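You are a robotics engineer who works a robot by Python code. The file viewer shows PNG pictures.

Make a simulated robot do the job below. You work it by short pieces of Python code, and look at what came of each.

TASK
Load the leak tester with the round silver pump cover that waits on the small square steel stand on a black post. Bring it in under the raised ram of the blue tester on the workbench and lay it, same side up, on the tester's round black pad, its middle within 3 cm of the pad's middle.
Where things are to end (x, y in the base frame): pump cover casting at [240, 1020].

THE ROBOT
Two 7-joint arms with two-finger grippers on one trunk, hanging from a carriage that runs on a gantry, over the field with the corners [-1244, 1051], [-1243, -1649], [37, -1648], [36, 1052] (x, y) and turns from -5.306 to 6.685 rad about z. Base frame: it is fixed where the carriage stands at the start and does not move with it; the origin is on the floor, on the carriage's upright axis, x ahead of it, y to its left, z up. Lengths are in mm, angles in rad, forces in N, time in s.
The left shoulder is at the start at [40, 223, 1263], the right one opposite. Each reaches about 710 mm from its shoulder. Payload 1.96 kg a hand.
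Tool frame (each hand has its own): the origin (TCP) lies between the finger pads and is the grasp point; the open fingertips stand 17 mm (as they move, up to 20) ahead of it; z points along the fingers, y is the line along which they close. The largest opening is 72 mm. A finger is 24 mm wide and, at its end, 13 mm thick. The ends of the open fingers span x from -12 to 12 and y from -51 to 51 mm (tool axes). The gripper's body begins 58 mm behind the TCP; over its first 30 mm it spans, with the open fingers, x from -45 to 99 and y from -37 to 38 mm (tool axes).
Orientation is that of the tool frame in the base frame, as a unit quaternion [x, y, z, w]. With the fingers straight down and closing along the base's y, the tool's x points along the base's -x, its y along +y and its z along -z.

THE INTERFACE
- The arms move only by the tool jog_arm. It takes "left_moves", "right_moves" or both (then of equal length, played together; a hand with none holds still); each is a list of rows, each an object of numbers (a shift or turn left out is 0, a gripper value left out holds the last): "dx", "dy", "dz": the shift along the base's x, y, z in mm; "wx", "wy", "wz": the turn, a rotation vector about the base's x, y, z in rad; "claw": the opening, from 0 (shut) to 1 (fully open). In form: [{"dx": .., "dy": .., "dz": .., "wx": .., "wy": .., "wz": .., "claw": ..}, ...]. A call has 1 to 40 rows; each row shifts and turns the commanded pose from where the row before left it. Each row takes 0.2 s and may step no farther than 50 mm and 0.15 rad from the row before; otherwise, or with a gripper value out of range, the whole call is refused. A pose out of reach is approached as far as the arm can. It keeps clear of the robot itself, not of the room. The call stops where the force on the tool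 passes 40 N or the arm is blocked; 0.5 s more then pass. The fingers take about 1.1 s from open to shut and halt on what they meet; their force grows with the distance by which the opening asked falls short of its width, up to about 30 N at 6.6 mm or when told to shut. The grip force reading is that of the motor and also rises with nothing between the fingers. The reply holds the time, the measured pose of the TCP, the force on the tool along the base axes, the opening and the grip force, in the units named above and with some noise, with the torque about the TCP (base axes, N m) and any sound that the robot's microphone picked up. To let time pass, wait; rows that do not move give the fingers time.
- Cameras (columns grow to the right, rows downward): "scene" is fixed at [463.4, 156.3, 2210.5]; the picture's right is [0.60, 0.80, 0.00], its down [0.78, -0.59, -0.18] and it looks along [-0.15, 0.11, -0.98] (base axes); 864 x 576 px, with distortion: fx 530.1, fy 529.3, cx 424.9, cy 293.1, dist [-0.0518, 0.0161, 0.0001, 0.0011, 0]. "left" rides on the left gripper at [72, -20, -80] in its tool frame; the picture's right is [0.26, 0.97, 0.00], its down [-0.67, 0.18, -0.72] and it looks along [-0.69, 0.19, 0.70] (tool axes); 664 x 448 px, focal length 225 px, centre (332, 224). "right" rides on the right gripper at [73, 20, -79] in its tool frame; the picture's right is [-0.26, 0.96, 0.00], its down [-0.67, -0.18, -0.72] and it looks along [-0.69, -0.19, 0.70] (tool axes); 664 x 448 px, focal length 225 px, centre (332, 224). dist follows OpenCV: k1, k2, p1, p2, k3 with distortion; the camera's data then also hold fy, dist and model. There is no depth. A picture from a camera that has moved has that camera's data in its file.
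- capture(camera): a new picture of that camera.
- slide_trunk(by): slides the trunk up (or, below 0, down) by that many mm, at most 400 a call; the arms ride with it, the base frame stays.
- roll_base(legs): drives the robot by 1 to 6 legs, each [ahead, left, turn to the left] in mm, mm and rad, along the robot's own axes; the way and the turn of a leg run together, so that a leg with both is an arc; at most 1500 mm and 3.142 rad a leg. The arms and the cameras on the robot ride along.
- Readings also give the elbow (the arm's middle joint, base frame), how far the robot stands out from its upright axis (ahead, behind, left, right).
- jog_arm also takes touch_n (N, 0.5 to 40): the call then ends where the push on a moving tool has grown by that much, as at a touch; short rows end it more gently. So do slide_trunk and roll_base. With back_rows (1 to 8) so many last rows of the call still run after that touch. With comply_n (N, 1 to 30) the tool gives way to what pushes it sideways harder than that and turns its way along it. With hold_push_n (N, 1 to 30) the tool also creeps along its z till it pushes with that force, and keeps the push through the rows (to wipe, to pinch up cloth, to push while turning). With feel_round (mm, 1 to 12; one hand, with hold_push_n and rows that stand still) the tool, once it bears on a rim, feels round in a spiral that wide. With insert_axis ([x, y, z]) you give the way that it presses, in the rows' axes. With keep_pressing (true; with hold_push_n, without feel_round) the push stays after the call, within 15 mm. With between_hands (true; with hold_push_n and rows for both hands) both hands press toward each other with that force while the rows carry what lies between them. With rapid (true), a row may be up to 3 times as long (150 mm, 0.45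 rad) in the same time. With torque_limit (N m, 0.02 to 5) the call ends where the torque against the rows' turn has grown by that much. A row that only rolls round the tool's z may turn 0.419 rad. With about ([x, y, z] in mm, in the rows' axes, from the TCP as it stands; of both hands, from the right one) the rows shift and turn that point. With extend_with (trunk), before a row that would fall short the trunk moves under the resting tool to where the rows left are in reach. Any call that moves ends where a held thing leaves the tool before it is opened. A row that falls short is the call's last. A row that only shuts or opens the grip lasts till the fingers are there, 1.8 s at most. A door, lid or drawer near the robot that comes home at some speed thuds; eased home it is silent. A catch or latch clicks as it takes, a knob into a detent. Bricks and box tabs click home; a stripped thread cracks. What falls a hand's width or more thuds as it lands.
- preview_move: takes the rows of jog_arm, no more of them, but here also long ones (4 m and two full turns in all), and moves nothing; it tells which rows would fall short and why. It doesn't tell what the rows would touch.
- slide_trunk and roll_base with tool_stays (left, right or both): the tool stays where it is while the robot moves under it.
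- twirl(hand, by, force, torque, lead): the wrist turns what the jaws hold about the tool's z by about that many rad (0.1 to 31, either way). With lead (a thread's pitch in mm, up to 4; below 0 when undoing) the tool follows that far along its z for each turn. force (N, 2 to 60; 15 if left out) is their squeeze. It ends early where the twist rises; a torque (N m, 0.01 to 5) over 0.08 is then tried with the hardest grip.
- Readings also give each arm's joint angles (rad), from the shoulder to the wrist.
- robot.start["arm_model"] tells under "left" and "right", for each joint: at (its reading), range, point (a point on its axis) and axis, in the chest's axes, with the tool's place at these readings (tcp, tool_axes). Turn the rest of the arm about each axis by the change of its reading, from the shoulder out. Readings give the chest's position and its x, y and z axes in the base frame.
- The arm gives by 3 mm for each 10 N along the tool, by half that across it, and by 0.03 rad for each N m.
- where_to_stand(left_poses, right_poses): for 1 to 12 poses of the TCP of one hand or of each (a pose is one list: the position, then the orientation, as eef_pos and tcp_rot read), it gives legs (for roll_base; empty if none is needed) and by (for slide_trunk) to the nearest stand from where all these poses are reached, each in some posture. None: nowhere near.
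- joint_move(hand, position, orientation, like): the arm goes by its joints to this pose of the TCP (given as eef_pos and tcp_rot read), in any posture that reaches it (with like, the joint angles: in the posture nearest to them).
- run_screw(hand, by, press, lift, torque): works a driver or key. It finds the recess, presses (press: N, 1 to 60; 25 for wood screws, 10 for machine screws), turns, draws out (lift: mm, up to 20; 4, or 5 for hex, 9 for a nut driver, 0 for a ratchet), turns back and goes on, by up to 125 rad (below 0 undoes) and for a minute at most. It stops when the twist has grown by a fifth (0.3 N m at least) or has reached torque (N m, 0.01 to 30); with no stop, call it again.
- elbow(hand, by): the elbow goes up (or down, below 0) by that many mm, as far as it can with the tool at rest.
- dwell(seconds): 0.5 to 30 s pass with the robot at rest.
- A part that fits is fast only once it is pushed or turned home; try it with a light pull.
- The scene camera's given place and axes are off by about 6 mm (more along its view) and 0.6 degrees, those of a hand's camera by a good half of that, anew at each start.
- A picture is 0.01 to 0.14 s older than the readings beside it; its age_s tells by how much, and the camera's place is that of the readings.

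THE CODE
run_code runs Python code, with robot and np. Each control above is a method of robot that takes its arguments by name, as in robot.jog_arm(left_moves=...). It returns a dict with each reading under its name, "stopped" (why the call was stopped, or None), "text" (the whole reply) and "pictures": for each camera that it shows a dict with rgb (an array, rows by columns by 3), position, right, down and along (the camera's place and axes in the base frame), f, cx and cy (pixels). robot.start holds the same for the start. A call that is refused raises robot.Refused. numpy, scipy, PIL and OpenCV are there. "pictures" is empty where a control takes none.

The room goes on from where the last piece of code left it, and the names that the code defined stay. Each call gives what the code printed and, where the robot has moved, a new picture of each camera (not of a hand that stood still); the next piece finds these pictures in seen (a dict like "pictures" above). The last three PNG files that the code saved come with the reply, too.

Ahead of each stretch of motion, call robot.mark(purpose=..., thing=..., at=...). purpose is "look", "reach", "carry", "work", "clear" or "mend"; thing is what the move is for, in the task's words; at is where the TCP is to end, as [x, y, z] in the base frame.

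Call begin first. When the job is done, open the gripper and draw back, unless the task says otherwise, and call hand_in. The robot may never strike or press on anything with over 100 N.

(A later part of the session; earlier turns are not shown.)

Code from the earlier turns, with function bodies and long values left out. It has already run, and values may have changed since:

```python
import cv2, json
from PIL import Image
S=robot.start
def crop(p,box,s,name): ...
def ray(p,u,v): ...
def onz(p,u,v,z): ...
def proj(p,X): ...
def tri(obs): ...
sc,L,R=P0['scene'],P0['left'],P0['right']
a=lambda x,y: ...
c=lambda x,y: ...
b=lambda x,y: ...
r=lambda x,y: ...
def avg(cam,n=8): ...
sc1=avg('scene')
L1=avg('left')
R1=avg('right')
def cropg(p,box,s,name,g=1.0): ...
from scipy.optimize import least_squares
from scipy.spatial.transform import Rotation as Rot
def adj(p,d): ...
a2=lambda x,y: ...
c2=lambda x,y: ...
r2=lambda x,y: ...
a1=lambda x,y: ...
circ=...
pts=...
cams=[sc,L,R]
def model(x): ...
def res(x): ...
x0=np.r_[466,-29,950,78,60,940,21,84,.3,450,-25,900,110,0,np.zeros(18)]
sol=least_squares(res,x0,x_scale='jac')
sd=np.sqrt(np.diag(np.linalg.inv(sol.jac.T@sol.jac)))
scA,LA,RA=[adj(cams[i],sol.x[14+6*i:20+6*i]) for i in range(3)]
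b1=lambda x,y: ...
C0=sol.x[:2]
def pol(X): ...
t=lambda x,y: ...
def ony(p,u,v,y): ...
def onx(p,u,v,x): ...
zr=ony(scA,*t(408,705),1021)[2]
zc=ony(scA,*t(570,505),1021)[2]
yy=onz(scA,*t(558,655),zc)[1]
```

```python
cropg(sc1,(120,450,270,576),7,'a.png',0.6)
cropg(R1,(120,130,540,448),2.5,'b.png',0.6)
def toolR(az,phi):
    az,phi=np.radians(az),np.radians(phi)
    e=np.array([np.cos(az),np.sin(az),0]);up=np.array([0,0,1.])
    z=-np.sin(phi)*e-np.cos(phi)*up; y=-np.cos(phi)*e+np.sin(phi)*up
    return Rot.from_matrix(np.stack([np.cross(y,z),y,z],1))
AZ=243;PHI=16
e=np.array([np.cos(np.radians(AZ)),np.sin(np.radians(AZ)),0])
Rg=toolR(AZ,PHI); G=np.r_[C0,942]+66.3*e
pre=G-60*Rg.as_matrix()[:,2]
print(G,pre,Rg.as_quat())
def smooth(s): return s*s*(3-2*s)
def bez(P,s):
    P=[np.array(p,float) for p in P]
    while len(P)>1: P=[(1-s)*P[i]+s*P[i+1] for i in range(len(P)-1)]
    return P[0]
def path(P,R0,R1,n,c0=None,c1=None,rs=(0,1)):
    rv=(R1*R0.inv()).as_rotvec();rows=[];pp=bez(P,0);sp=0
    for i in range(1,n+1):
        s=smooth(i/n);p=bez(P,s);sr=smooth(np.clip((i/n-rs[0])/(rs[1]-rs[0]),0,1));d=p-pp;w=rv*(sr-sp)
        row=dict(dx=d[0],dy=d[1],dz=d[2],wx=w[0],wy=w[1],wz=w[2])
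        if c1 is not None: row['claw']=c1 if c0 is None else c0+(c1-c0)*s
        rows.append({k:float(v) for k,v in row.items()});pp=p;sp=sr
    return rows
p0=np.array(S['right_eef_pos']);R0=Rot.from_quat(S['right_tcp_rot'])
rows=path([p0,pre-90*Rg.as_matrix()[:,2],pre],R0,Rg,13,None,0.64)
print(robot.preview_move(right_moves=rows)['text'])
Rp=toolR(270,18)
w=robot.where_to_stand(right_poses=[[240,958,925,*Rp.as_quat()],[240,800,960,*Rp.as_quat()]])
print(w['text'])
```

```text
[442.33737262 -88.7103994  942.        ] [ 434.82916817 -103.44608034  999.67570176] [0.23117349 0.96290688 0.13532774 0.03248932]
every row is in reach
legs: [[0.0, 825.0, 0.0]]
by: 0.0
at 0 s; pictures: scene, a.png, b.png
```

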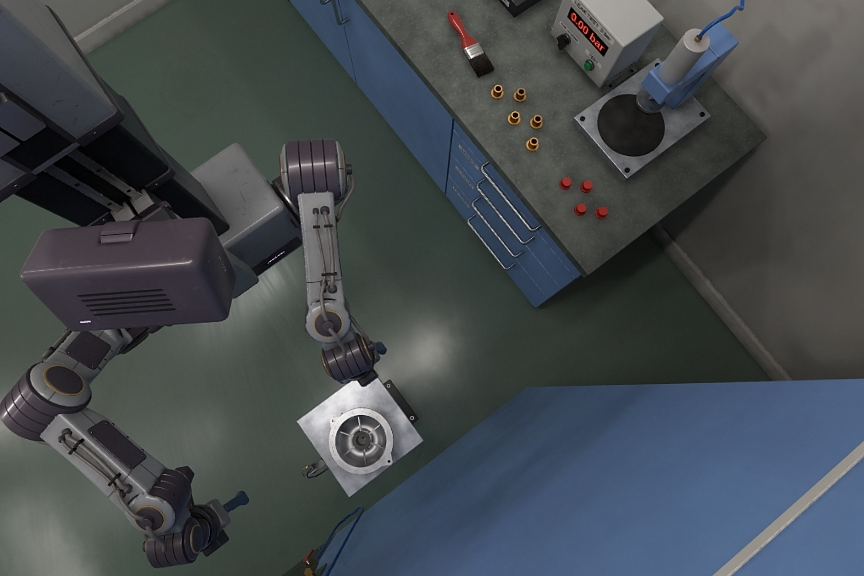

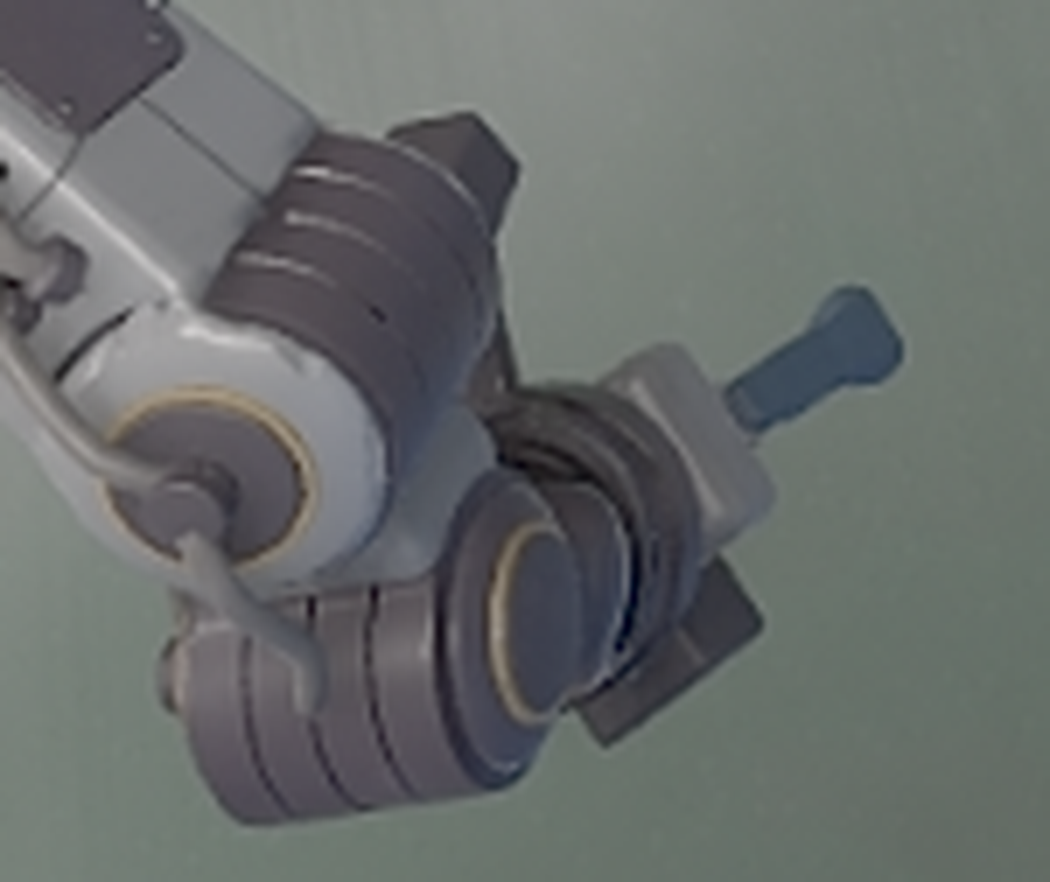

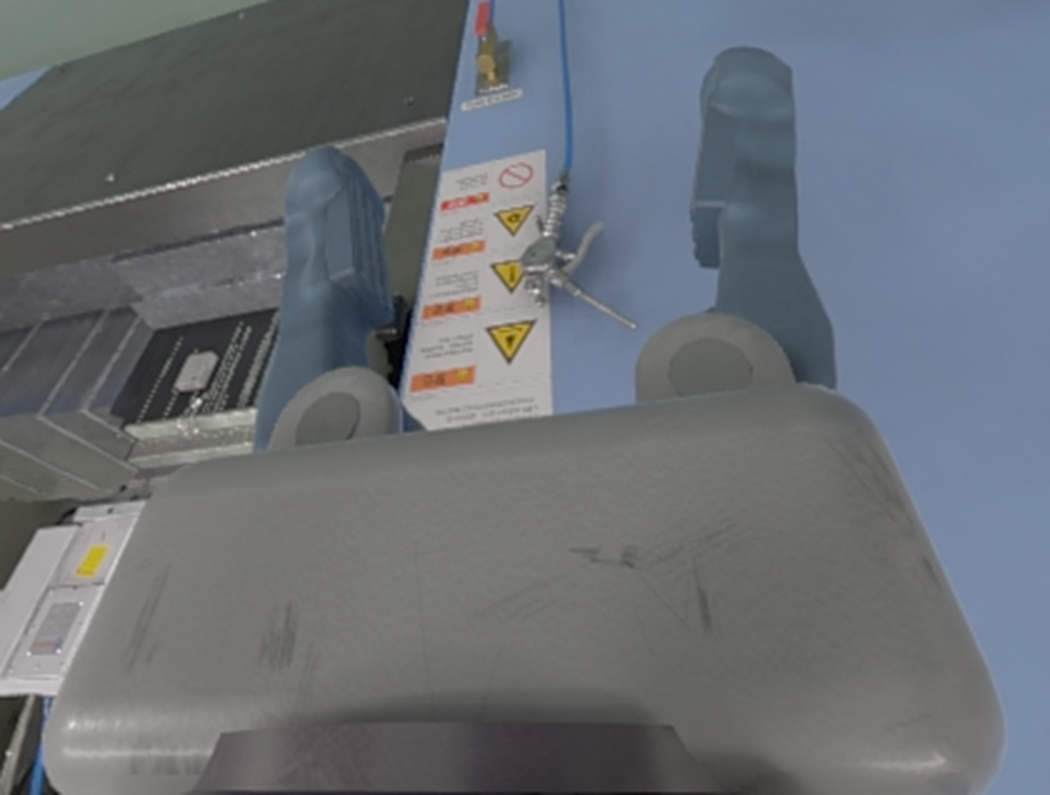

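```python
robot.mark(purpose='reach',thing='round silver pump cover',at=G.round().tolist())
r1=robot.jog_arm(right_moves=rows)
print(r1['text'])
R2=avg('right',4);L2=avg('left',4)
cropg(R2,(200,0,600,300),3,'a.png',0.7)
cropg(L2,(0,0,360,260),3,'b.png',0.7)
```

```text
time: 3.1
left_eef_pos: [356.7, 92.4, 1236.7]
left_tcp_rot: [0.001, 1.0, 0.0, 0.0]
left_contact_force: [0.0, -0.5, 0.7]
left_torque: [-0.03, -0.02, 0.02]
left_gripper_width: 71.9
left_grip_force: 0.0
left_joint angles: [2.875, 0.009, 0.534, 1.806, 0.312, -1.087, 0.239]
left_elbow: [133.2, 210.8, 1506.2]
right_eef_pos: [433.1, -104.4, 999.4]
right_tcp_rot: [0.231, 0.963, 0.137, 0.03]
right_contact_force: [0.0, 0.0, 0.3]
right_torque: [0.0, -0.01, -0.01]
right_gripper_width: 46.0
right_grip_force: 0.0
right_joint angles: [2.047, 0.267, 0.625, 1.689, 0.442, -0.29, 0.354]
right_elbow: [278.9, -276.7, 1361.2]
right joints allow a turn about the tool's z of: [2.967, -3.84]
trunk travel left (down, up): [-586.0, 254.0]
robot x, y, heading: [2.3, 0.0, -0.002]
stands out: [474.0, 94.0, 283.0, 343.0]
chest position: [-0.7, 0.2, 1263.6]
chest axes: [[1.0, 0.0, 0.0], [0.0, 1.0, 0.0], [0.0, 0.0, 1.0]]
at 3 s; pictures: scene, right, a.png, b.png
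```

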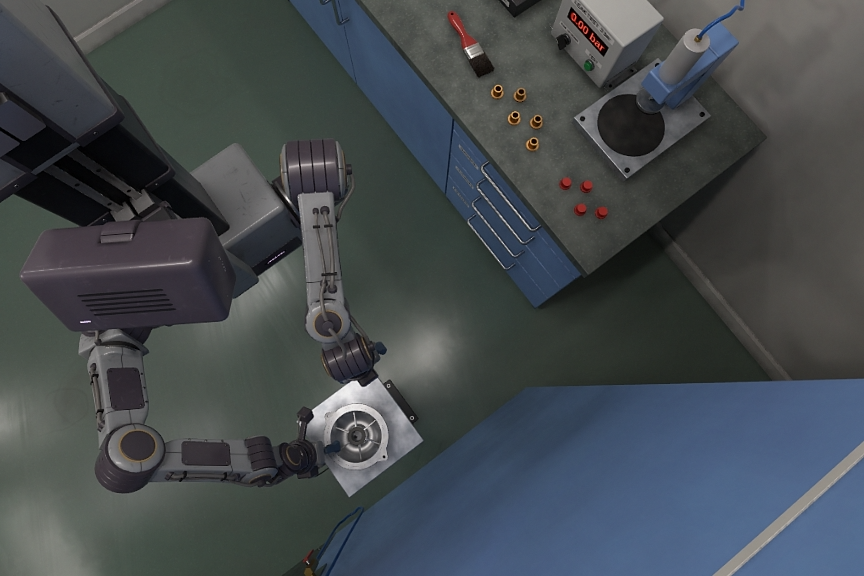

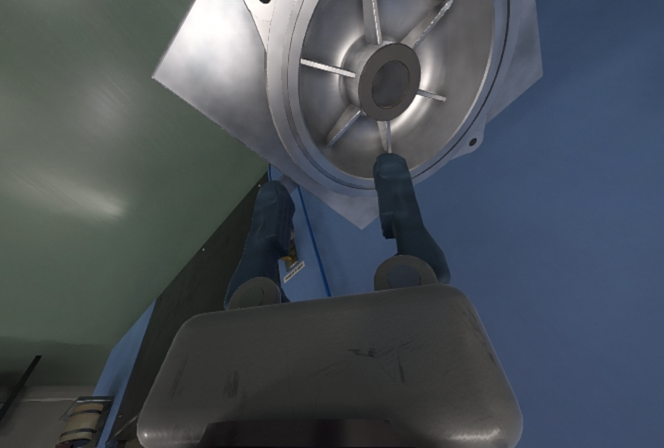

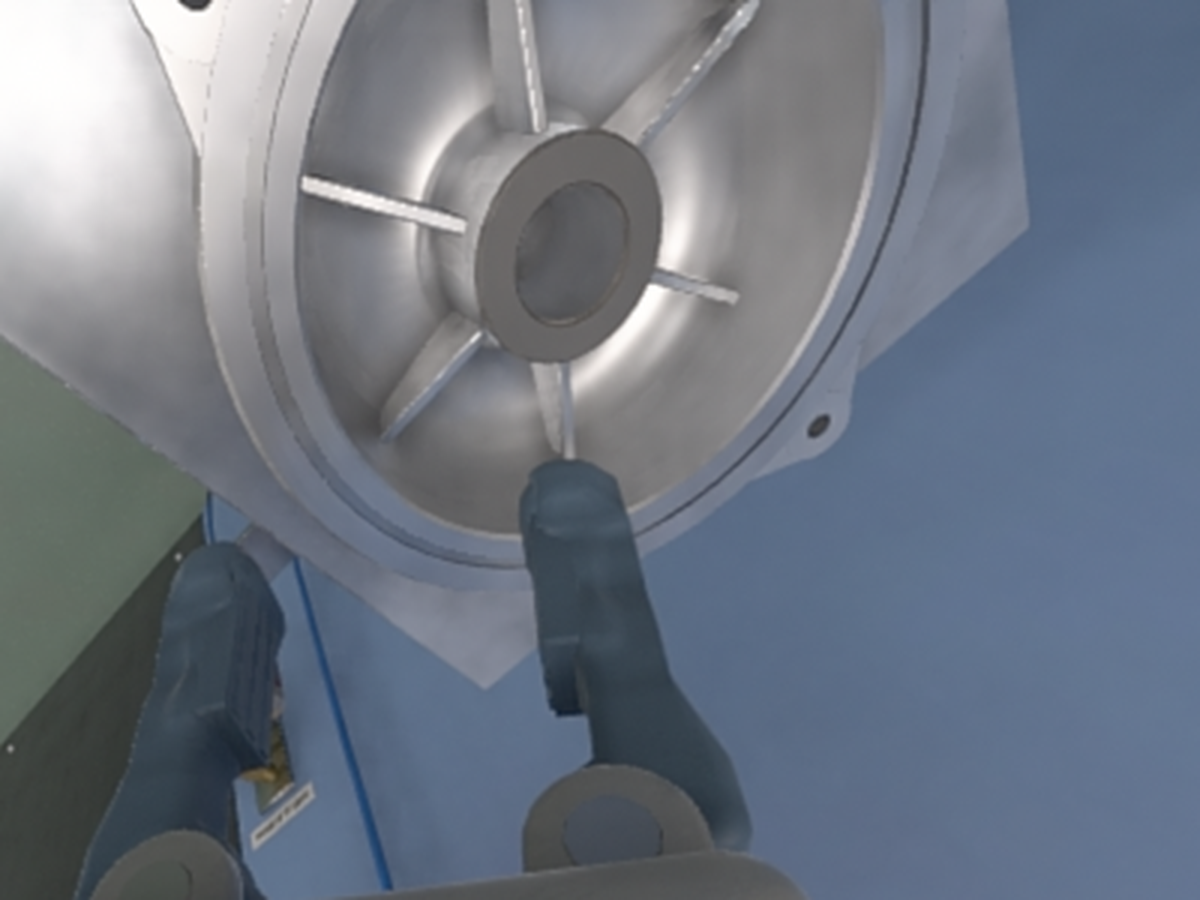

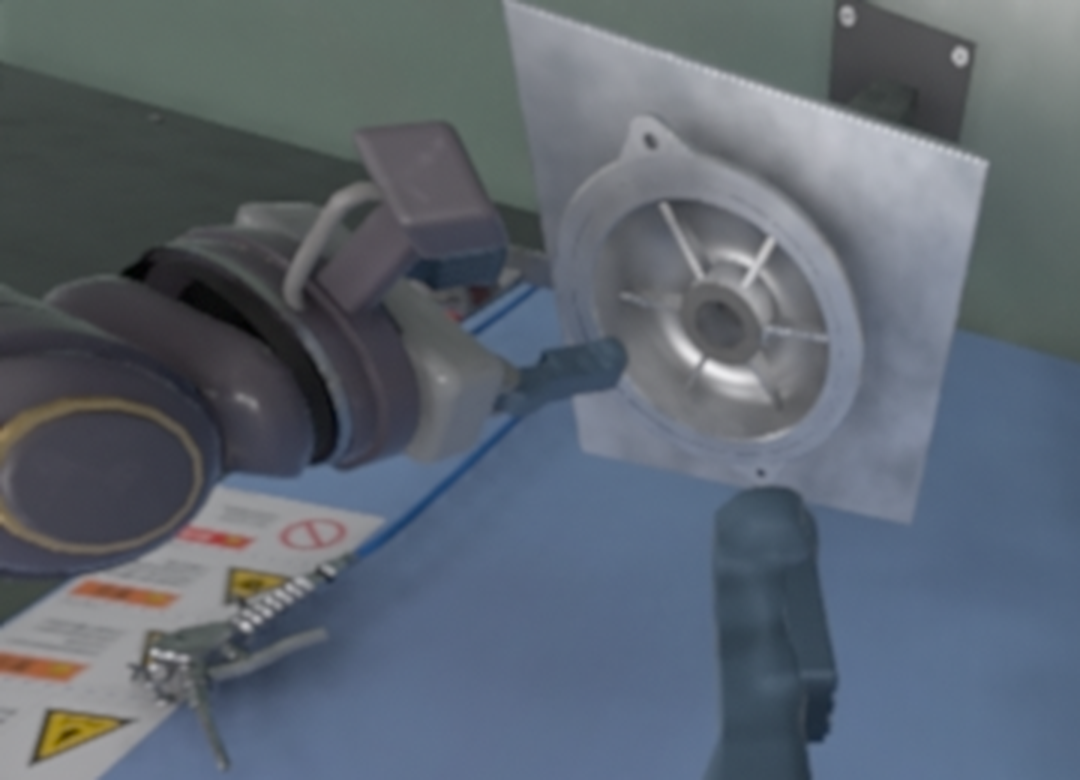

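```python
sc2=avg('scene',6)
cropg(sc2,(315,396,400,481),11,'a.png',0.8)
cropg(L2,(160,0,340,190),5,'b.png',0.8)
R2b=avg('right',4)
print(np.abs(R2b['rgb']-R2['rgb'])[0:200,260:520].mean(), R2['position'],R2b['position'])
g=lambda p:cv2.cvtColor(p['rgb'].astype(np.float32),cv2.COLOR_RGB2GRAY)
print(cv2.phaseCorrelate(g(r1['pictures']['right'])[0:140,280:500],g(R2b)[0:140,280:500]) if 'right' in r1['pictures'] else None)
print(cv2.phaseCorrelate(g(R2)[0:140,280:500],g(R2b)[0:140,280:500]))
cropg(R2b,(230,0,400,210),5,'c.png',1.2)
```

```text
5.062016025641026 [ 368.7  -72.9 1081.3] [ 368.7  -72.9 1081.3]
None
((0.4973473522572931, -0.005981593287927467), 1.003643187770137)
at 3 s; pictures: a.png, b.png, c.png
```

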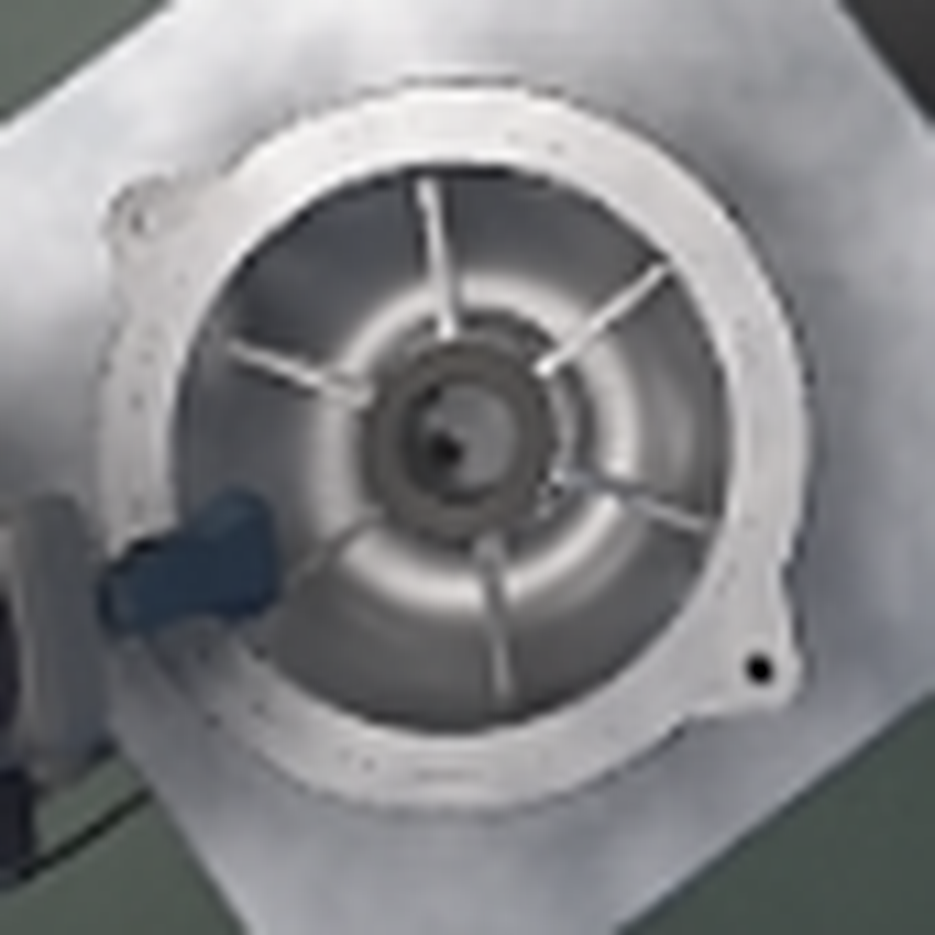

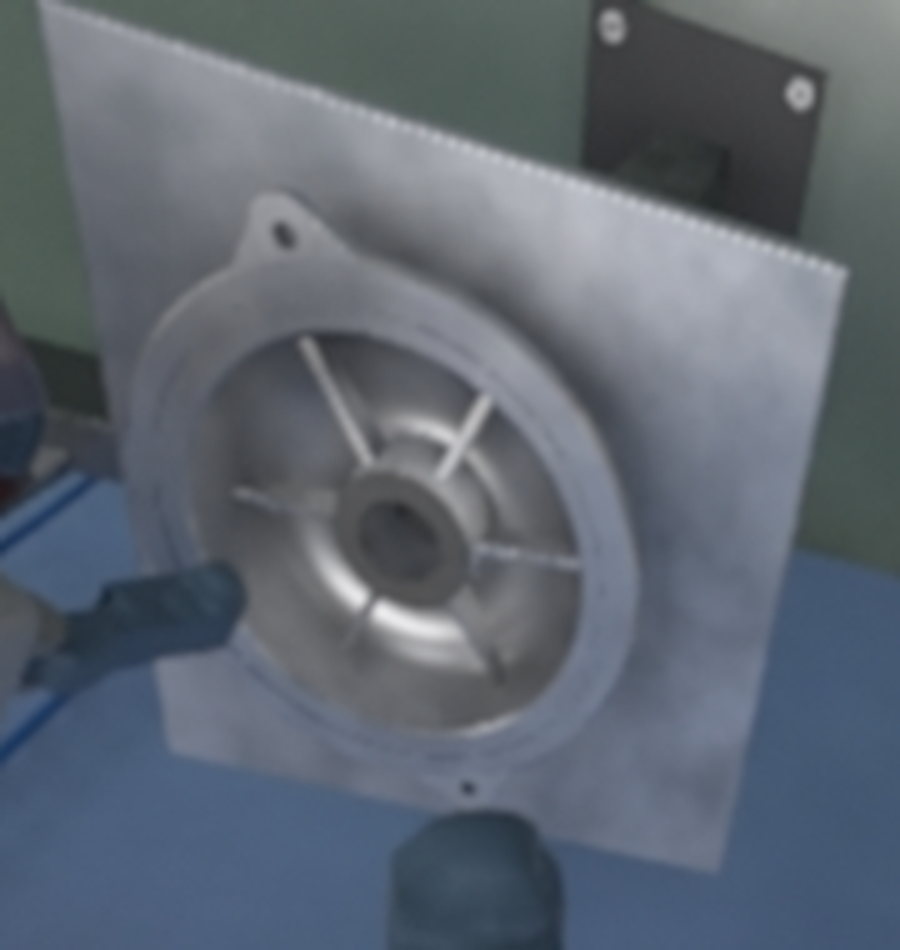

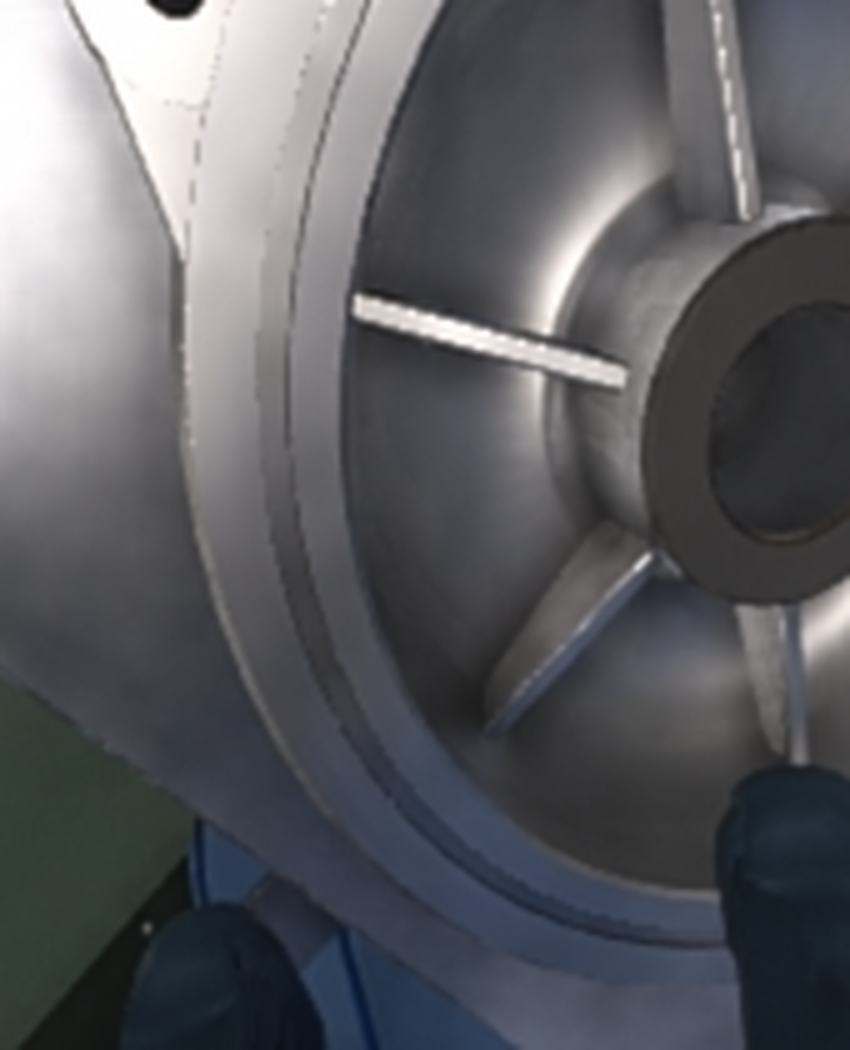

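```python
def adjc(p,d):
    B=np.stack([p['right'],p['down'],p['along']],1)
    return adj(p,np.r_[B@d[:3],B@d[3:]])
a3=lambda x,y:(315+x/11-.5,396+y/11-.5)
r3=lambda x,y:(200+x/3-.5,y/3-.5)
circ2={'out':{0:[a3(*p) for p in [(455,82),(103,440),(455,812),(808,440),(700,185)]],
              1:[c2(*p) for p in [(640,590),(460,295),(560,395),(160,320),(130,420)]],
              2:[r3(*p) for p in [(201,200),(225,380),(290,490),(480,590),(700,518),(210,60)]]},
       'in':{0:[a3(*p) for p in [(455,163),(172,440),(455,735),(735,445)]],
             1:[c2(*p) for p in [(188,465),(584,590),(340,329),(490,392),(440,736)]],
             2:[r3(*p) for p in [(296,250),(345,30),(330,410),(500,535),(700,468),(860,220),(884,60)]]},
       'hub':{0:[a3(*p) for p in [(362,440),(558,440),(460,342),(460,541)]],
              1:[c2(*p) for p in [(335,520),(470,550),(390,470),(415,603)]],
              2:[r3(*p) for p in [(475,275),(661,215),(590,130),(548,362)]]}}
pts2={'c1':{2:(152,77)},'c2':{2:r3(486,689)},'c3':{2:r3(1029,227)},
      'e1':{0:a3(140,218),1:c2(283,236)},'e2':{0:a3(759,668),1:c2(468,788),2:r3(819,426)}}
cams2=[sc2,L2,R2]
def res2(x):
    o=[]
    for st,(cm,pt,ci) in enumerate(((cams,pts,circ),(cams2,pts2,circ2))):
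        xx=x[:14].copy()
        if st: xx[[0,1,8]]=x[32:35]
        P,C=model(xx); cs=[adjc(cm[i],x[14+6*i:20+6*i]) for i in range(3)]
        for k,ob in pt.items():
            for i,uv in ob.items(): o+=list((proj(cs[i],P[k])[0]-uv)/0.5)
        for k,ob in ci.items():
            for i,l in ob.items():
                for uv in l: o.append((np.linalg.norm(onz(cs[i],*uv,C[k][0])[:2]-xx[:2])-C[k][1])/1.0)
    for i in range(3):
        s=(5,.007) if i==0 else (2.5,.005)
        o+=list(x[14+6*i:17+6*i]/s[0])+list(x[17+6*i:20+6*i]/s[1])
    return np.array(o)
s2=least_squares(res2,np.r_[sol.x[:14],np.zeros(18),457,-33,.32],x_scale='jac'); sd=np.sqrt(np.diag(np.linalg.inv(s2.jac.T@s2.jac)))
for n,v,s in zip('cx,cy,zf,ro,ri,zh,rh,re,th,sx,sy,zs,hs,sa'.split(','),s2.x,sd): print(n,round(v,3),round(s,3))
print(s2.x[32:],sd[32:]);print(s2.x[14:32].reshape(3,6).round(4),np.std(s2.fun))
OFF=dict(zip(('scene','left','right'),s2.x[14:32].reshape(3,6)))
RB=adjc(R2,OFF['right']);LB=adjc(L2,OFF['left']);SB=adjc(sc2,OFF['scene'])
C0=s2.x[32:34]
for ob in ([(RB,*r3(385,438)),(LB,*c2(236,492))],[(RB,*r3(737,298)),(LB,*c2(503,683)),(SB,*a3(707,527))],[(RB,*r3(482,335)),(LB,*c2(335,515))]):
    X,er=tri(ob);print(X,er,pol(X))
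print(pol(onz(RB,*r3(303,184),926)))
```

```text
cx 472.438 1.398
cy -27.086 1.284
zf 948.792 2.351
ro 74.83 0.347
ri 58.67 0.3
zh 936.286 2.495
rh 20.779 0.223
re 78.979 0.437
th 0.321 0.006
sx 454.211 1.413
sy -23.047 1.367
zs 904.974 2.473
hs 107.457 0.515
sa 0.005 0.003
[ 4.48243978e+02 -3.23280947e+01  3.31792419e-01] [1.37985568 1.31059295 0.00485231]
[[-5.3735e+00 -3.2138e+00  1.8543e+00 -6.1000e-03  5.3000e-03 -1.1600e-02]
 [ 1.0379e+00  3.5900e-01  2.7852e+00  1.3000e-03  1.1000e-03 -5.4000e-03]
 [ 7.0131e+00  4.1205e+00 -9.4270e-01  2.1000e-03 -5.7000e-03 -3.1000e-03]] 2.1999374088021932
[448.2 -85.8 928.5] [[-0.2, -0.2], [-0.0, 0.1]] (np.float64(53.5), np.float64(-90.0))
[497.   -1.6 918.8] [[-3.4, 2.3], [1.3, 2.2], [-0.8, -1.0]] (np.float64(57.6), np.float64(32.2))
[445.2 -54.5 933.9] [[-0.6, -0.9], [-0.1, 0.5]] (np.float64(22.4), np.float64(-97.8))
(np.float64(55.9), np.float64(-147.5))
at 3 s; pictures: none, as the robot has not moved
```

```python
def onplane(p,u,v,P,n):
    o,d=ray(p,u,v); return o+d*((P-o)@n)/(d@n)
def res3(x,verbose=False):
    o=[];ro,ri,dh,rh,re,sx,sy,zs,hs,sa=x[:10]
    Rs=np.array([[np.cos(sa),-np.sin(sa)],[np.sin(sa),np.cos(sa)]])
    for st,(cm,pt,ci) in enumerate(((cams,pts,circ),(cams2,pts2,circ2))):
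        q=x[28+6*st:34+6*st];M=(Rot.from_rotvec([q[3],q[4],0])*Rot.from_rotvec([0,0,q[5]])).as_matrix();n=M[:,2]
        P={k:np.r_[np.array([sx,sy])+Rs@np.array(v)*hs,zs] for k,v in dict(c1=(-1,-1),c2=(1,-1),c3=(1,1),c4=(-1,1)).items()}
        P['e1']=q[:3]-re*M[:,0];P['e2']=q[:3]+re*M[:,0]
        C={'out':(q[:3],ro),'in':(q[:3],ri),'hub':(q[:3]-dh*n,rh)}
        cs=[adjc(cm[i],x[10+6*i:16+6*i]) for i in range(3)]
        for k,ob in pt.items():
            for i,uv in ob.items():
                d=(proj(cs[i],P[k])[0]-uv);o+=list(d/0.5)
                if verbose: print(st,k,i,d.round(1))
        for k,ob in ci.items():
            for i,l in ob.items():
                d=[np.linalg.norm(onplane(cs[i],*uv,C[k][0],n)-C[k][0])-C[k][1] for uv in l];o+=d
                if verbose: print(st,k,i,np.round(d,1))
    for i in range(3):
        s=(5,.007) if i==0 else (2.5,.005)
        o+=list(x[10+6*i:13+6*i]/s[0])+list(x[13+6*i:16+6*i]/s[1])
    return np.array(o)
x0=np.r_[75,58.7,12,20.8,80,452,-25,900,110,0,np.zeros(18),472,-30,947,0,0,.32,452,-33,947,0,0,.32]
s3=least_squares(res3,x0,x_scale='jac'); sd=np.sqrt(np.diag(np.linalg.inv(s3.jac.T@s3.jac)))
np.set_printoptions(suppress=True,linewidth=150)
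print(s3.x[:10].round(2));print(s3.x[10:28].reshape(3,6).round(4));print(s3.x[28:].reshape(2,6).round(3));print(sd[28:].reshape(2,6).round(3),np.std(s3.fun))
_=res3(s3.x,True)
```

```text
[ 75.06  58.85  12.1   20.76  79.09 454.73 -23.79 908.41 106.78   0.  ]
[[-2.3197  0.6152  2.0575 -0.0044  0.0022 -0.0113]
 [-1.5217  0.5667  1.4917 -0.0038  0.002  -0.0038]
 [ 5.3828  6.2077 -0.5114  0.0055 -0.0008  0.004 ]]
[[472.377 -27.516 956.514   0.012   0.051   0.31 ]
 [450.298 -34.718 945.818   0.044  -0.029   0.348]]
[[1.449 1.292 2.506 0.009 0.009 0.006]
 [1.454 1.345 2.477 0.013 0.01  0.006]] 1.9465748634680213
0 c1 0 [2.6 1.3]
0 c1 1 [-0.5 -0.3]
0 c2 0 [1.5 0.7]
0 c2 1 [ 0.3 -0.9]
0 c2 2 [1.  0.2]
0 c3 0 [0.5 1.7]
0 c3 1 [-0.5 -0.2]
0 c3 2 [-1.1  0.4]
0 c4 1 [-0.8 -0.1]
0 e1 0 [1.7 0.5]
0 e1 1 [-1. -2.]
0 e2 0 [0.9 1. ]
0 e2 2 [-0.8 -0.7]
0 out 0 [ 2.3  0.4 -2.1 -3.9 -1.  -0.2]
0 out 1 [-3.2 -1.1 -0.  -2.   1.9 -3. ]
0 out 2 [-0.4  0.7 -1.4 -0.7 -0.5 -0.6]
0 in 0 [ 1.6  2.4 -1.9 -2.8]
0 in 1 [-3.  -0.8 -2.4 -0.4 -2.2]
0 in 2 [-0.4 -0.1 -2.6 -1.1  0.1  0.9]
0 hub 0 [ 2.5 -2.7  1.4 -0.9]
0 hub 1 [-1.2 -0.2 -2.2  1.9]
0 hub 2 [ 0.5 -1.7 -1.2  1. ]
1 c1 2 [-0.8 -0.4]
1 c2 2 [1.  0.3]
1 c3 2 [-0.1 -0.7]
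1 e1 0 [-0.8  0.1]
1 e1 1 [1.  1.3]
1 e2 0 [-1.5 -1.7]
1 e2 1 [1.5 1.1]
1 e2 2 [-0.3  0.3]
1 out 0 [-2.1 -4.3  2.5  4.1  0.9]
1 out 1 [ 1.1  2.2 -0.1  3.2  2.3]
1 out 2 [ 1.1  1.8  0.9  0.3 -1.4  2.4]
1 in 0 [-2.8 -2.9  3.1  5. ]
1 in 1 [ 2.2 -0.4  1.1  1.7 -1.6]
1 in 2 [ 0.7  2.   0.2 -0.3  0.4  1.3  2.8]
1 hub 0 [-2.9  3.7 -2.6  3. ]
1 hub 1 [ 2.  -1.   1.5 -3.6]
1 hub 2 [-0.3  1.5  2.8 -1.6]
at 3 s; pictures: none, as the robot has not moved
```

```python
for cam in ('scene','left','right'):
    q=robot.capture(camera=cam);print(cam,q.get('time'),q['pictures'][cam]['age_s'],q['text'][:200])
d=robot.dwell(seconds=1.0);print(d['time'],d['right_contact_force'],d['right_eef_pos'],d['text'][-200:])
sc3=avg('scene',4);L3=avg('left',4);R3=avg('right',4)
cropg(sc3,(315,396,400,481),11,'a.png',0.8)
cropg(L3,(160,0,340,190),5,'b.png',0.8)
cropg(R3,(200,0,600,300),3,'c.png',0.7)
```

```text
scene None 0.109 taken
left None 0.029 taken
right None 0.024 taken
4.2 [-0.3, -0.1, 0.5] [433.2, -104.6, 999.2] up): [-586.0, 254.0]
robot x, y, heading: [2.3, 0.0, -0.002]
stands out: [474.0, 94.0, 283.0, 343.0]
chest position: [-0.7, 0.2, 1263.6]
chest axes: [[1.0, 0.0, 0.0], [0.0, 1.0, 0.0], [0.0, 0.0, 1.0]]
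at 4 s; pictures: scene, a.png, b.png, c.png
```

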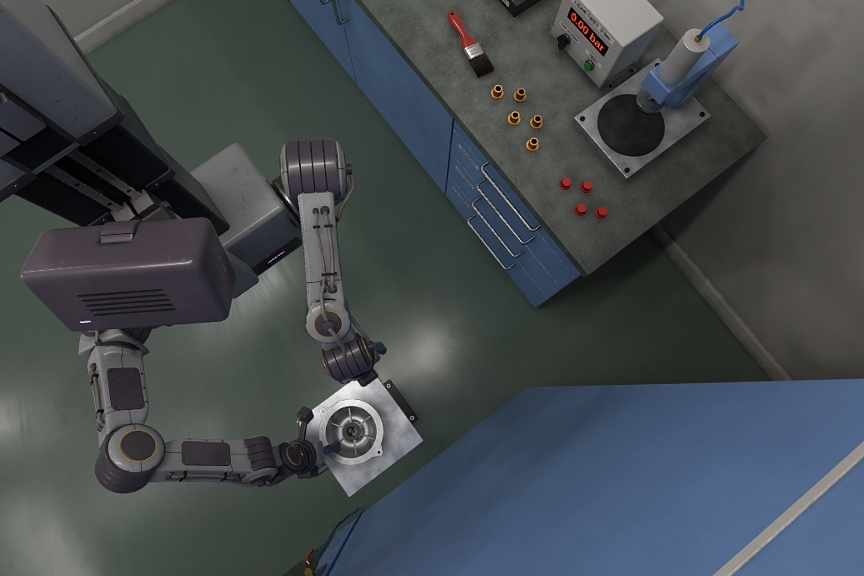

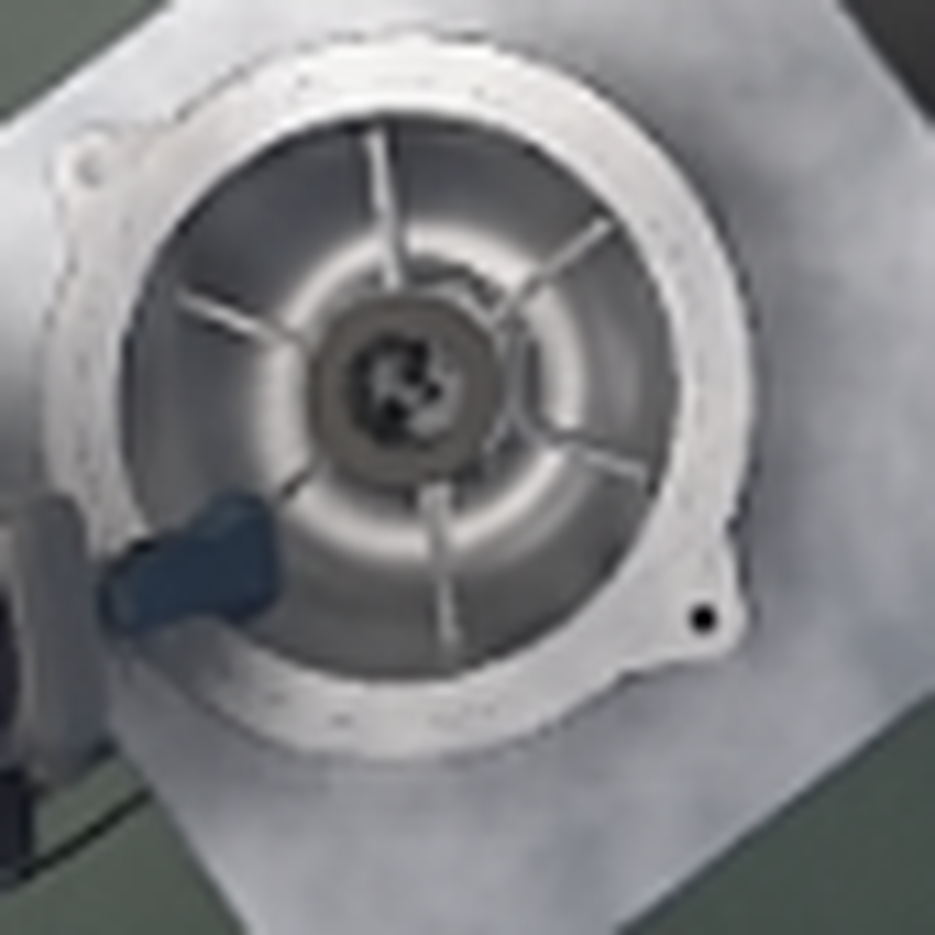

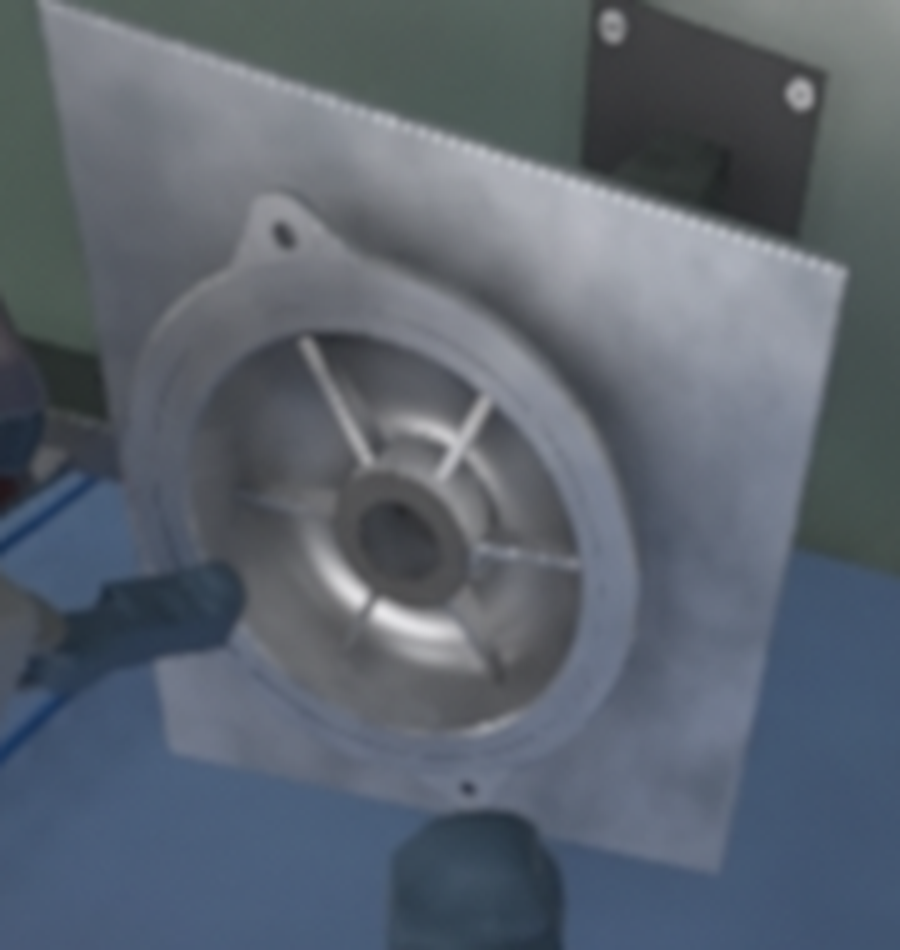

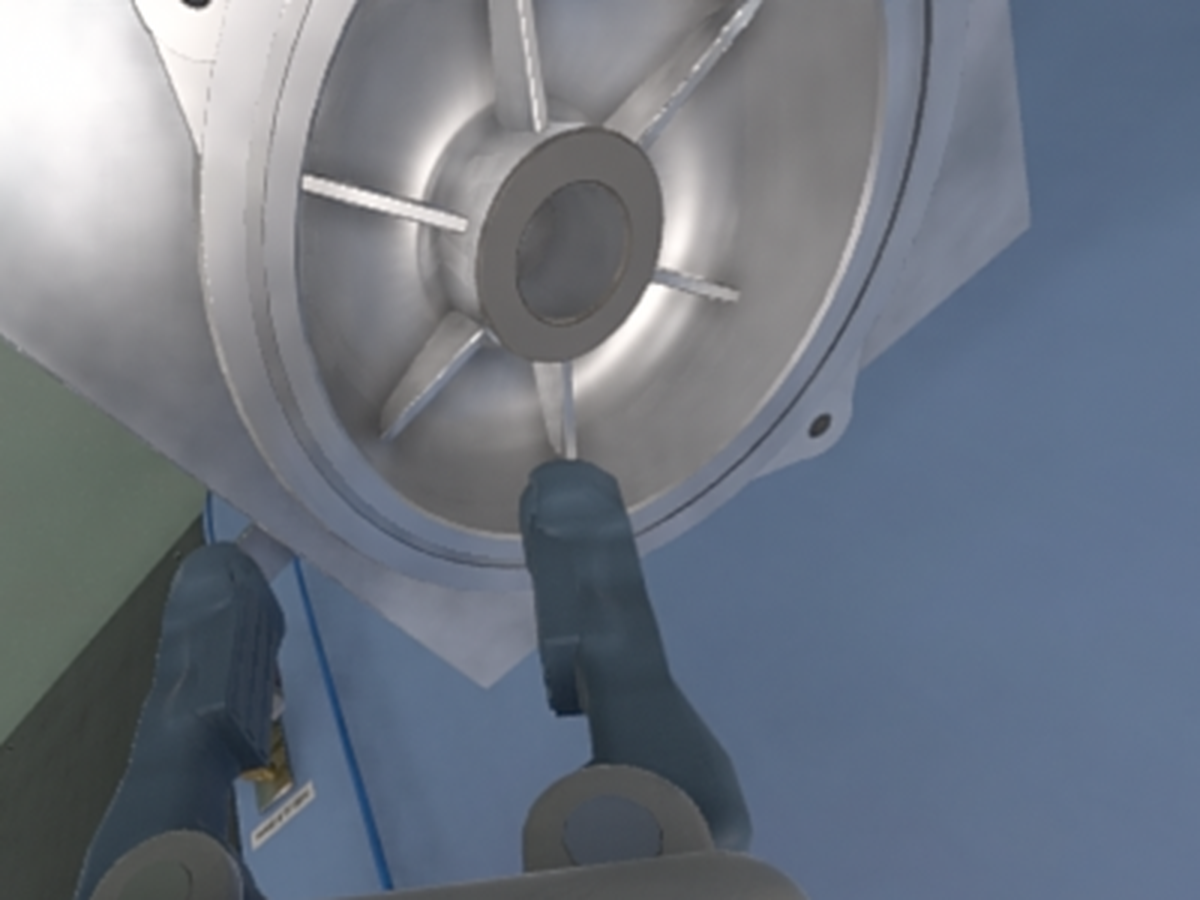

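```python
circ2['out'][0]=[a3(*p) for p in [(402,32),(47,390),(400,760),(754,390),(648,135)]]
circ2['in'][0]=[a3(*p) for p in [(402,111),(118,392),(400,683),(681,395)]]
circ2['hub'][0]=[a3(*p) for p in [(307,390),(504,390),(405,291),(405,489)]]
pts2['e1'][0]=a3(86,168);pts2['e2'][0]=a3(703,619)
s2=least_squares(res2,np.r_[sol.x[:14],np.zeros(18),445,-33,.32],x_scale='jac'); sd=np.sqrt(np.diag(np.linalg.inv(s2.jac.T@s2.jac)))
for n,v,s in zip('cx,cy,zf,ro,ri,zh,rh,re,th,sx,sy,zs,hs,sa'.split(','),s2.x,sd): print(n,round(v,3),round(s,3))
print(s2.x[32:],sd[32:]);print(s2.x[14:32].reshape(3,6).round(4),np.std(s2.fun))
OFF=dict(zip(('scene','left','right'),s2.x[14:32].reshape(3,6)))
RB=adjc(R2,OFF['right']);LB=adjc(L2,OFF['left']);SB=adjc(sc2,OFF['scene'])
C0=s2.x[32:34];ZF=s2.x[2];ZS=s2.x[11]
for ob in ([(RB,*r3(385,438)),(LB,*c2(236,492))],[(RB,*r3(737,298)),(LB,*c2(503,683)),(SB,*a3(648,476))],[(RB,*r3(482,335)),(LB,*c2(335,515))]):
    X,er=tri(ob);print(X,er,pol(X))
print(pol(onz(RB,*r3(303,184),926)))
for z in (870,880,900): print(onz(SB,*b1(456,626),z))
```

```text
cx 475.161 1.401
cy -29.355 1.284
zf 945.616 2.361
ro 75.3 0.349
ri 59.106 0.302
zh 933.087 2.502
rh 20.769 0.223
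re 79.989 0.441
th 0.32 0.006
sx 455.337 1.418
sy -25.089 1.37
zs 898.307 2.492
hs 109.93 0.526
sa 0.002 0.003
[444.98405253 -35.45453452   0.32065413] [1.3787285  1.31695437 0.00482469]
[[ 2.1833  2.0465 -1.4114 -0.0067  0.0041 -0.0048]
 [-0.0988 -0.1648 -1.0628 -0.0008  0.0006 -0.0001]
 [ 1.3586  2.386   1.3544 -0.0036 -0.0014  0.0013]] 0.609788464356411
[447.8 -89.6 923.1] [[0.2, 0.3], [0.1, -0.2]] (np.float64(54.2), np.float64(-87.0))
[490.7  -5.4 922.3] [[-0.3, -0.3], [-0.2, 0.2], [0.1, -0.1]] (np.float64(54.7), np.float64(33.3))
[444.9 -57.9 928.4] [[-0.1, -0.2], [0.0, 0.1]] (np.float64(22.4), np.float64(-90.2))
(np.float64(55.5), np.float64(-146.5))
[ 236.92567126 1048.29733315  870.        ]
[ 238.63720282 1041.65089793  880.        ]
[ 242.06026594 1028.3580275   900.        ]
at 4 s; pictures: none, as the robot has not moved
```

```python
G=np.r_[C0,ZF-4.5]+66.3*e
p0=np.array(d['right_eef_pos']);R0=Rot.from_quat(d['right_tcp_rot'])
zt=Rg.as_matrix()[:,2]
rows=path([p0,G-35*zt,G],Rg,Rg,7)
robot.mark(purpose='reach',thing='round silver pump cover',at=G.round().tolist())
r2_=robot.jog_arm(right_moves=rows)
def show(r,ks=('stopped','time','right_eef_pos','right_tcp_rot','right_contact_force','right_torque','right_gripper_width','right_grip_force','right_joint angles')): print({k:r.get(k) for k in ks})
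show(r2_);print(G)
R4=avg('right',2)
def overlay(p,cam,C,name,box,s,M=np.eye(3),g=0.7):
    q=adjc(p,OFF[cam]);x=(np.clip(p['rgb']/255.,0,1)**g*255).astype(np.uint8)
    im=np.array(Image.fromarray(x).crop(box).resize((int((box[2]-box[0])*s),int((box[3]-box[1])*s)),Image.LANCZOS))
    th=np.linspace(0,2*np.pi,90)
    for rr,dz in ((75.3,0),(59.1,0),(20.8,-12.5)):
        X=np.stack([rr*np.cos(th),rr*np.sin(th),dz+0*th],1)@M.T+C
        ok=(X-q['position'])@q['along']>5
        for u,v in proj(q,X[ok]): cv2.circle(im,(int((u+.5-box[0])*s),int((v+.5-box[1])*s)),2,(255,0,0),-1)
    Image.fromarray(im).save(name)
overlay(R4,'right',np.r_[C0,ZF],'a.png',(150,0,664,350),2.2)
```

```text
{'stopped': None, 'time': 6.0, 'right_eef_pos': [416.7, -93.1, 941.6], 'right_tcp_rot': [0.232, 0.963, 0.136, 0.031], 'right_contact_force': [1.0, -0.3, -0.7], 'right_torque': [0.0, 0.0, 0.01], 'right_gripper_width': 46.0, 'right_grip_force': 0.0, 'right_joint angles': [1.895, 0.22, 0.602, 1.669, 0.389, -0.152, 0.358]}
[414.8844824  -94.52826708 941.11552055]
at 6 s; pictures: scene, right, a.png
```

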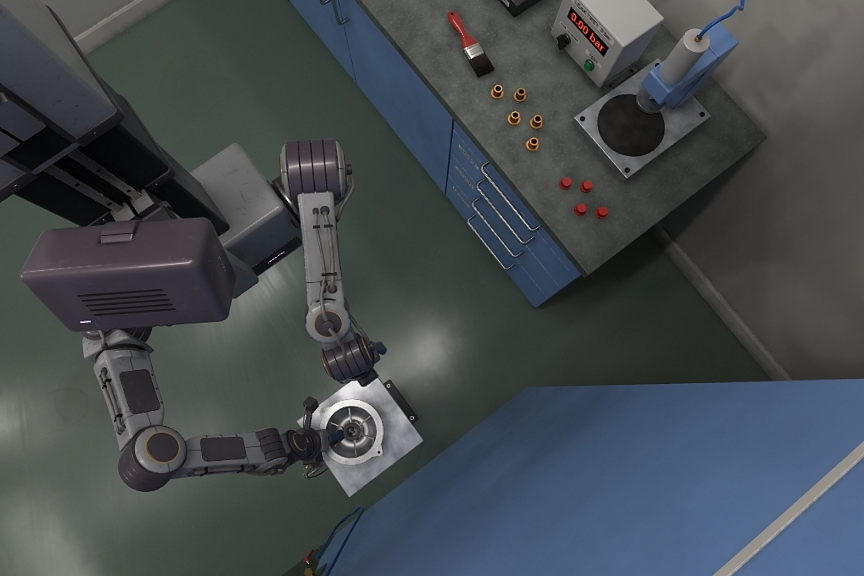

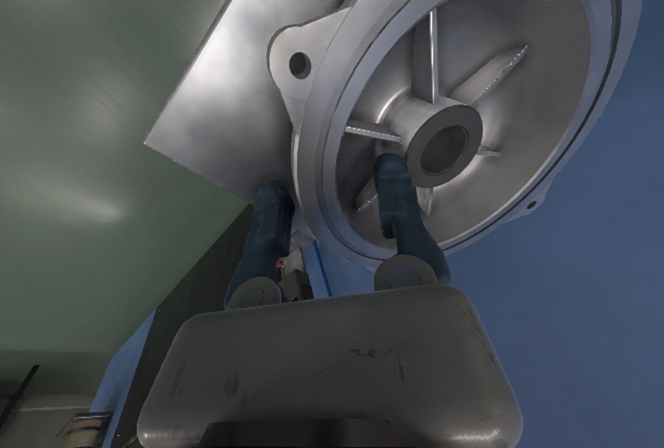

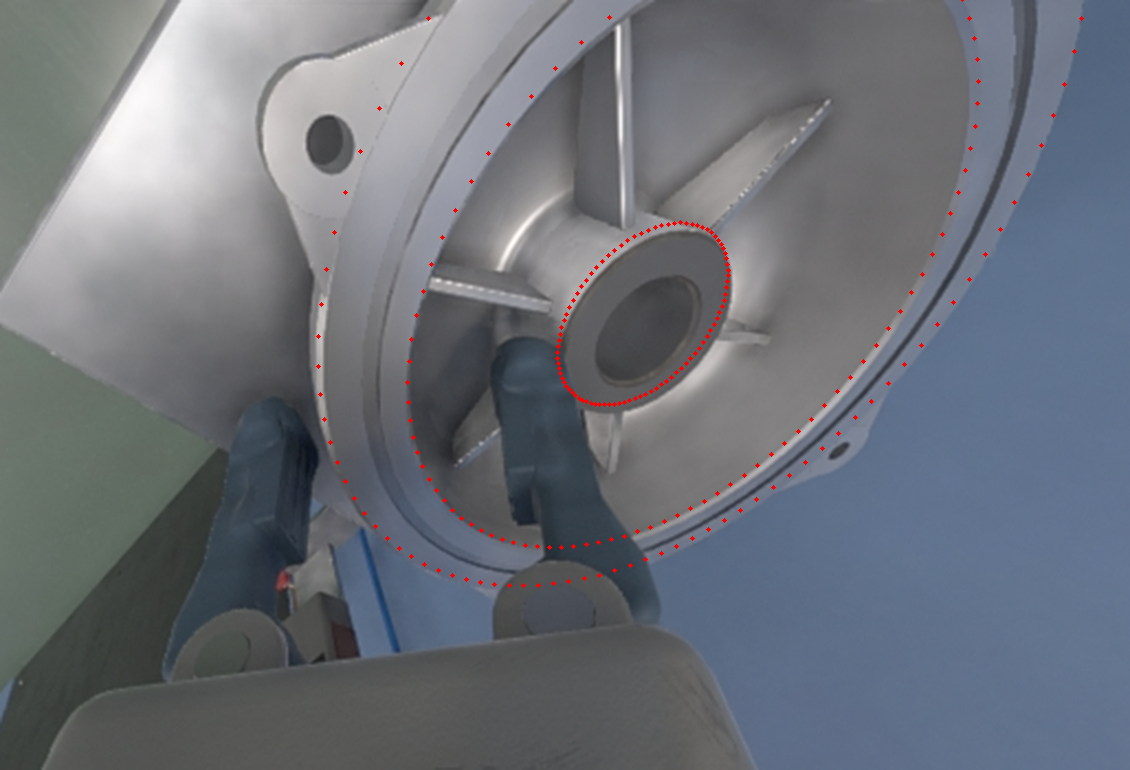

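```python
r3_=robot.jog_arm(right_moves=[dict(claw=0.0)])
show(r3_)
R5=avg('right',2)
overlay(R5,'right',np.r_[C0,ZF],'a.png',(150,0,664,350),2.2)
```

```text
{'stopped': None, 'time': 7.2, 'right_eef_pos': [416.2, -92.6, 942.0], 'right_tcp_rot': [0.228, 0.962, 0.144, 0.033], 'right_contact_force': [-3.2, -1.2, 2.6], 'right_torque': [0.45, -0.3, 0.14], 'right_gripper_width': 13.3, 'right_grip_force': 29.3, 'right_joint angles': [1.895, 0.23, 0.602, 1.679, 0.374, -0.14, 0.346]}
at 7 s; pictures: scene, right, a.png
```

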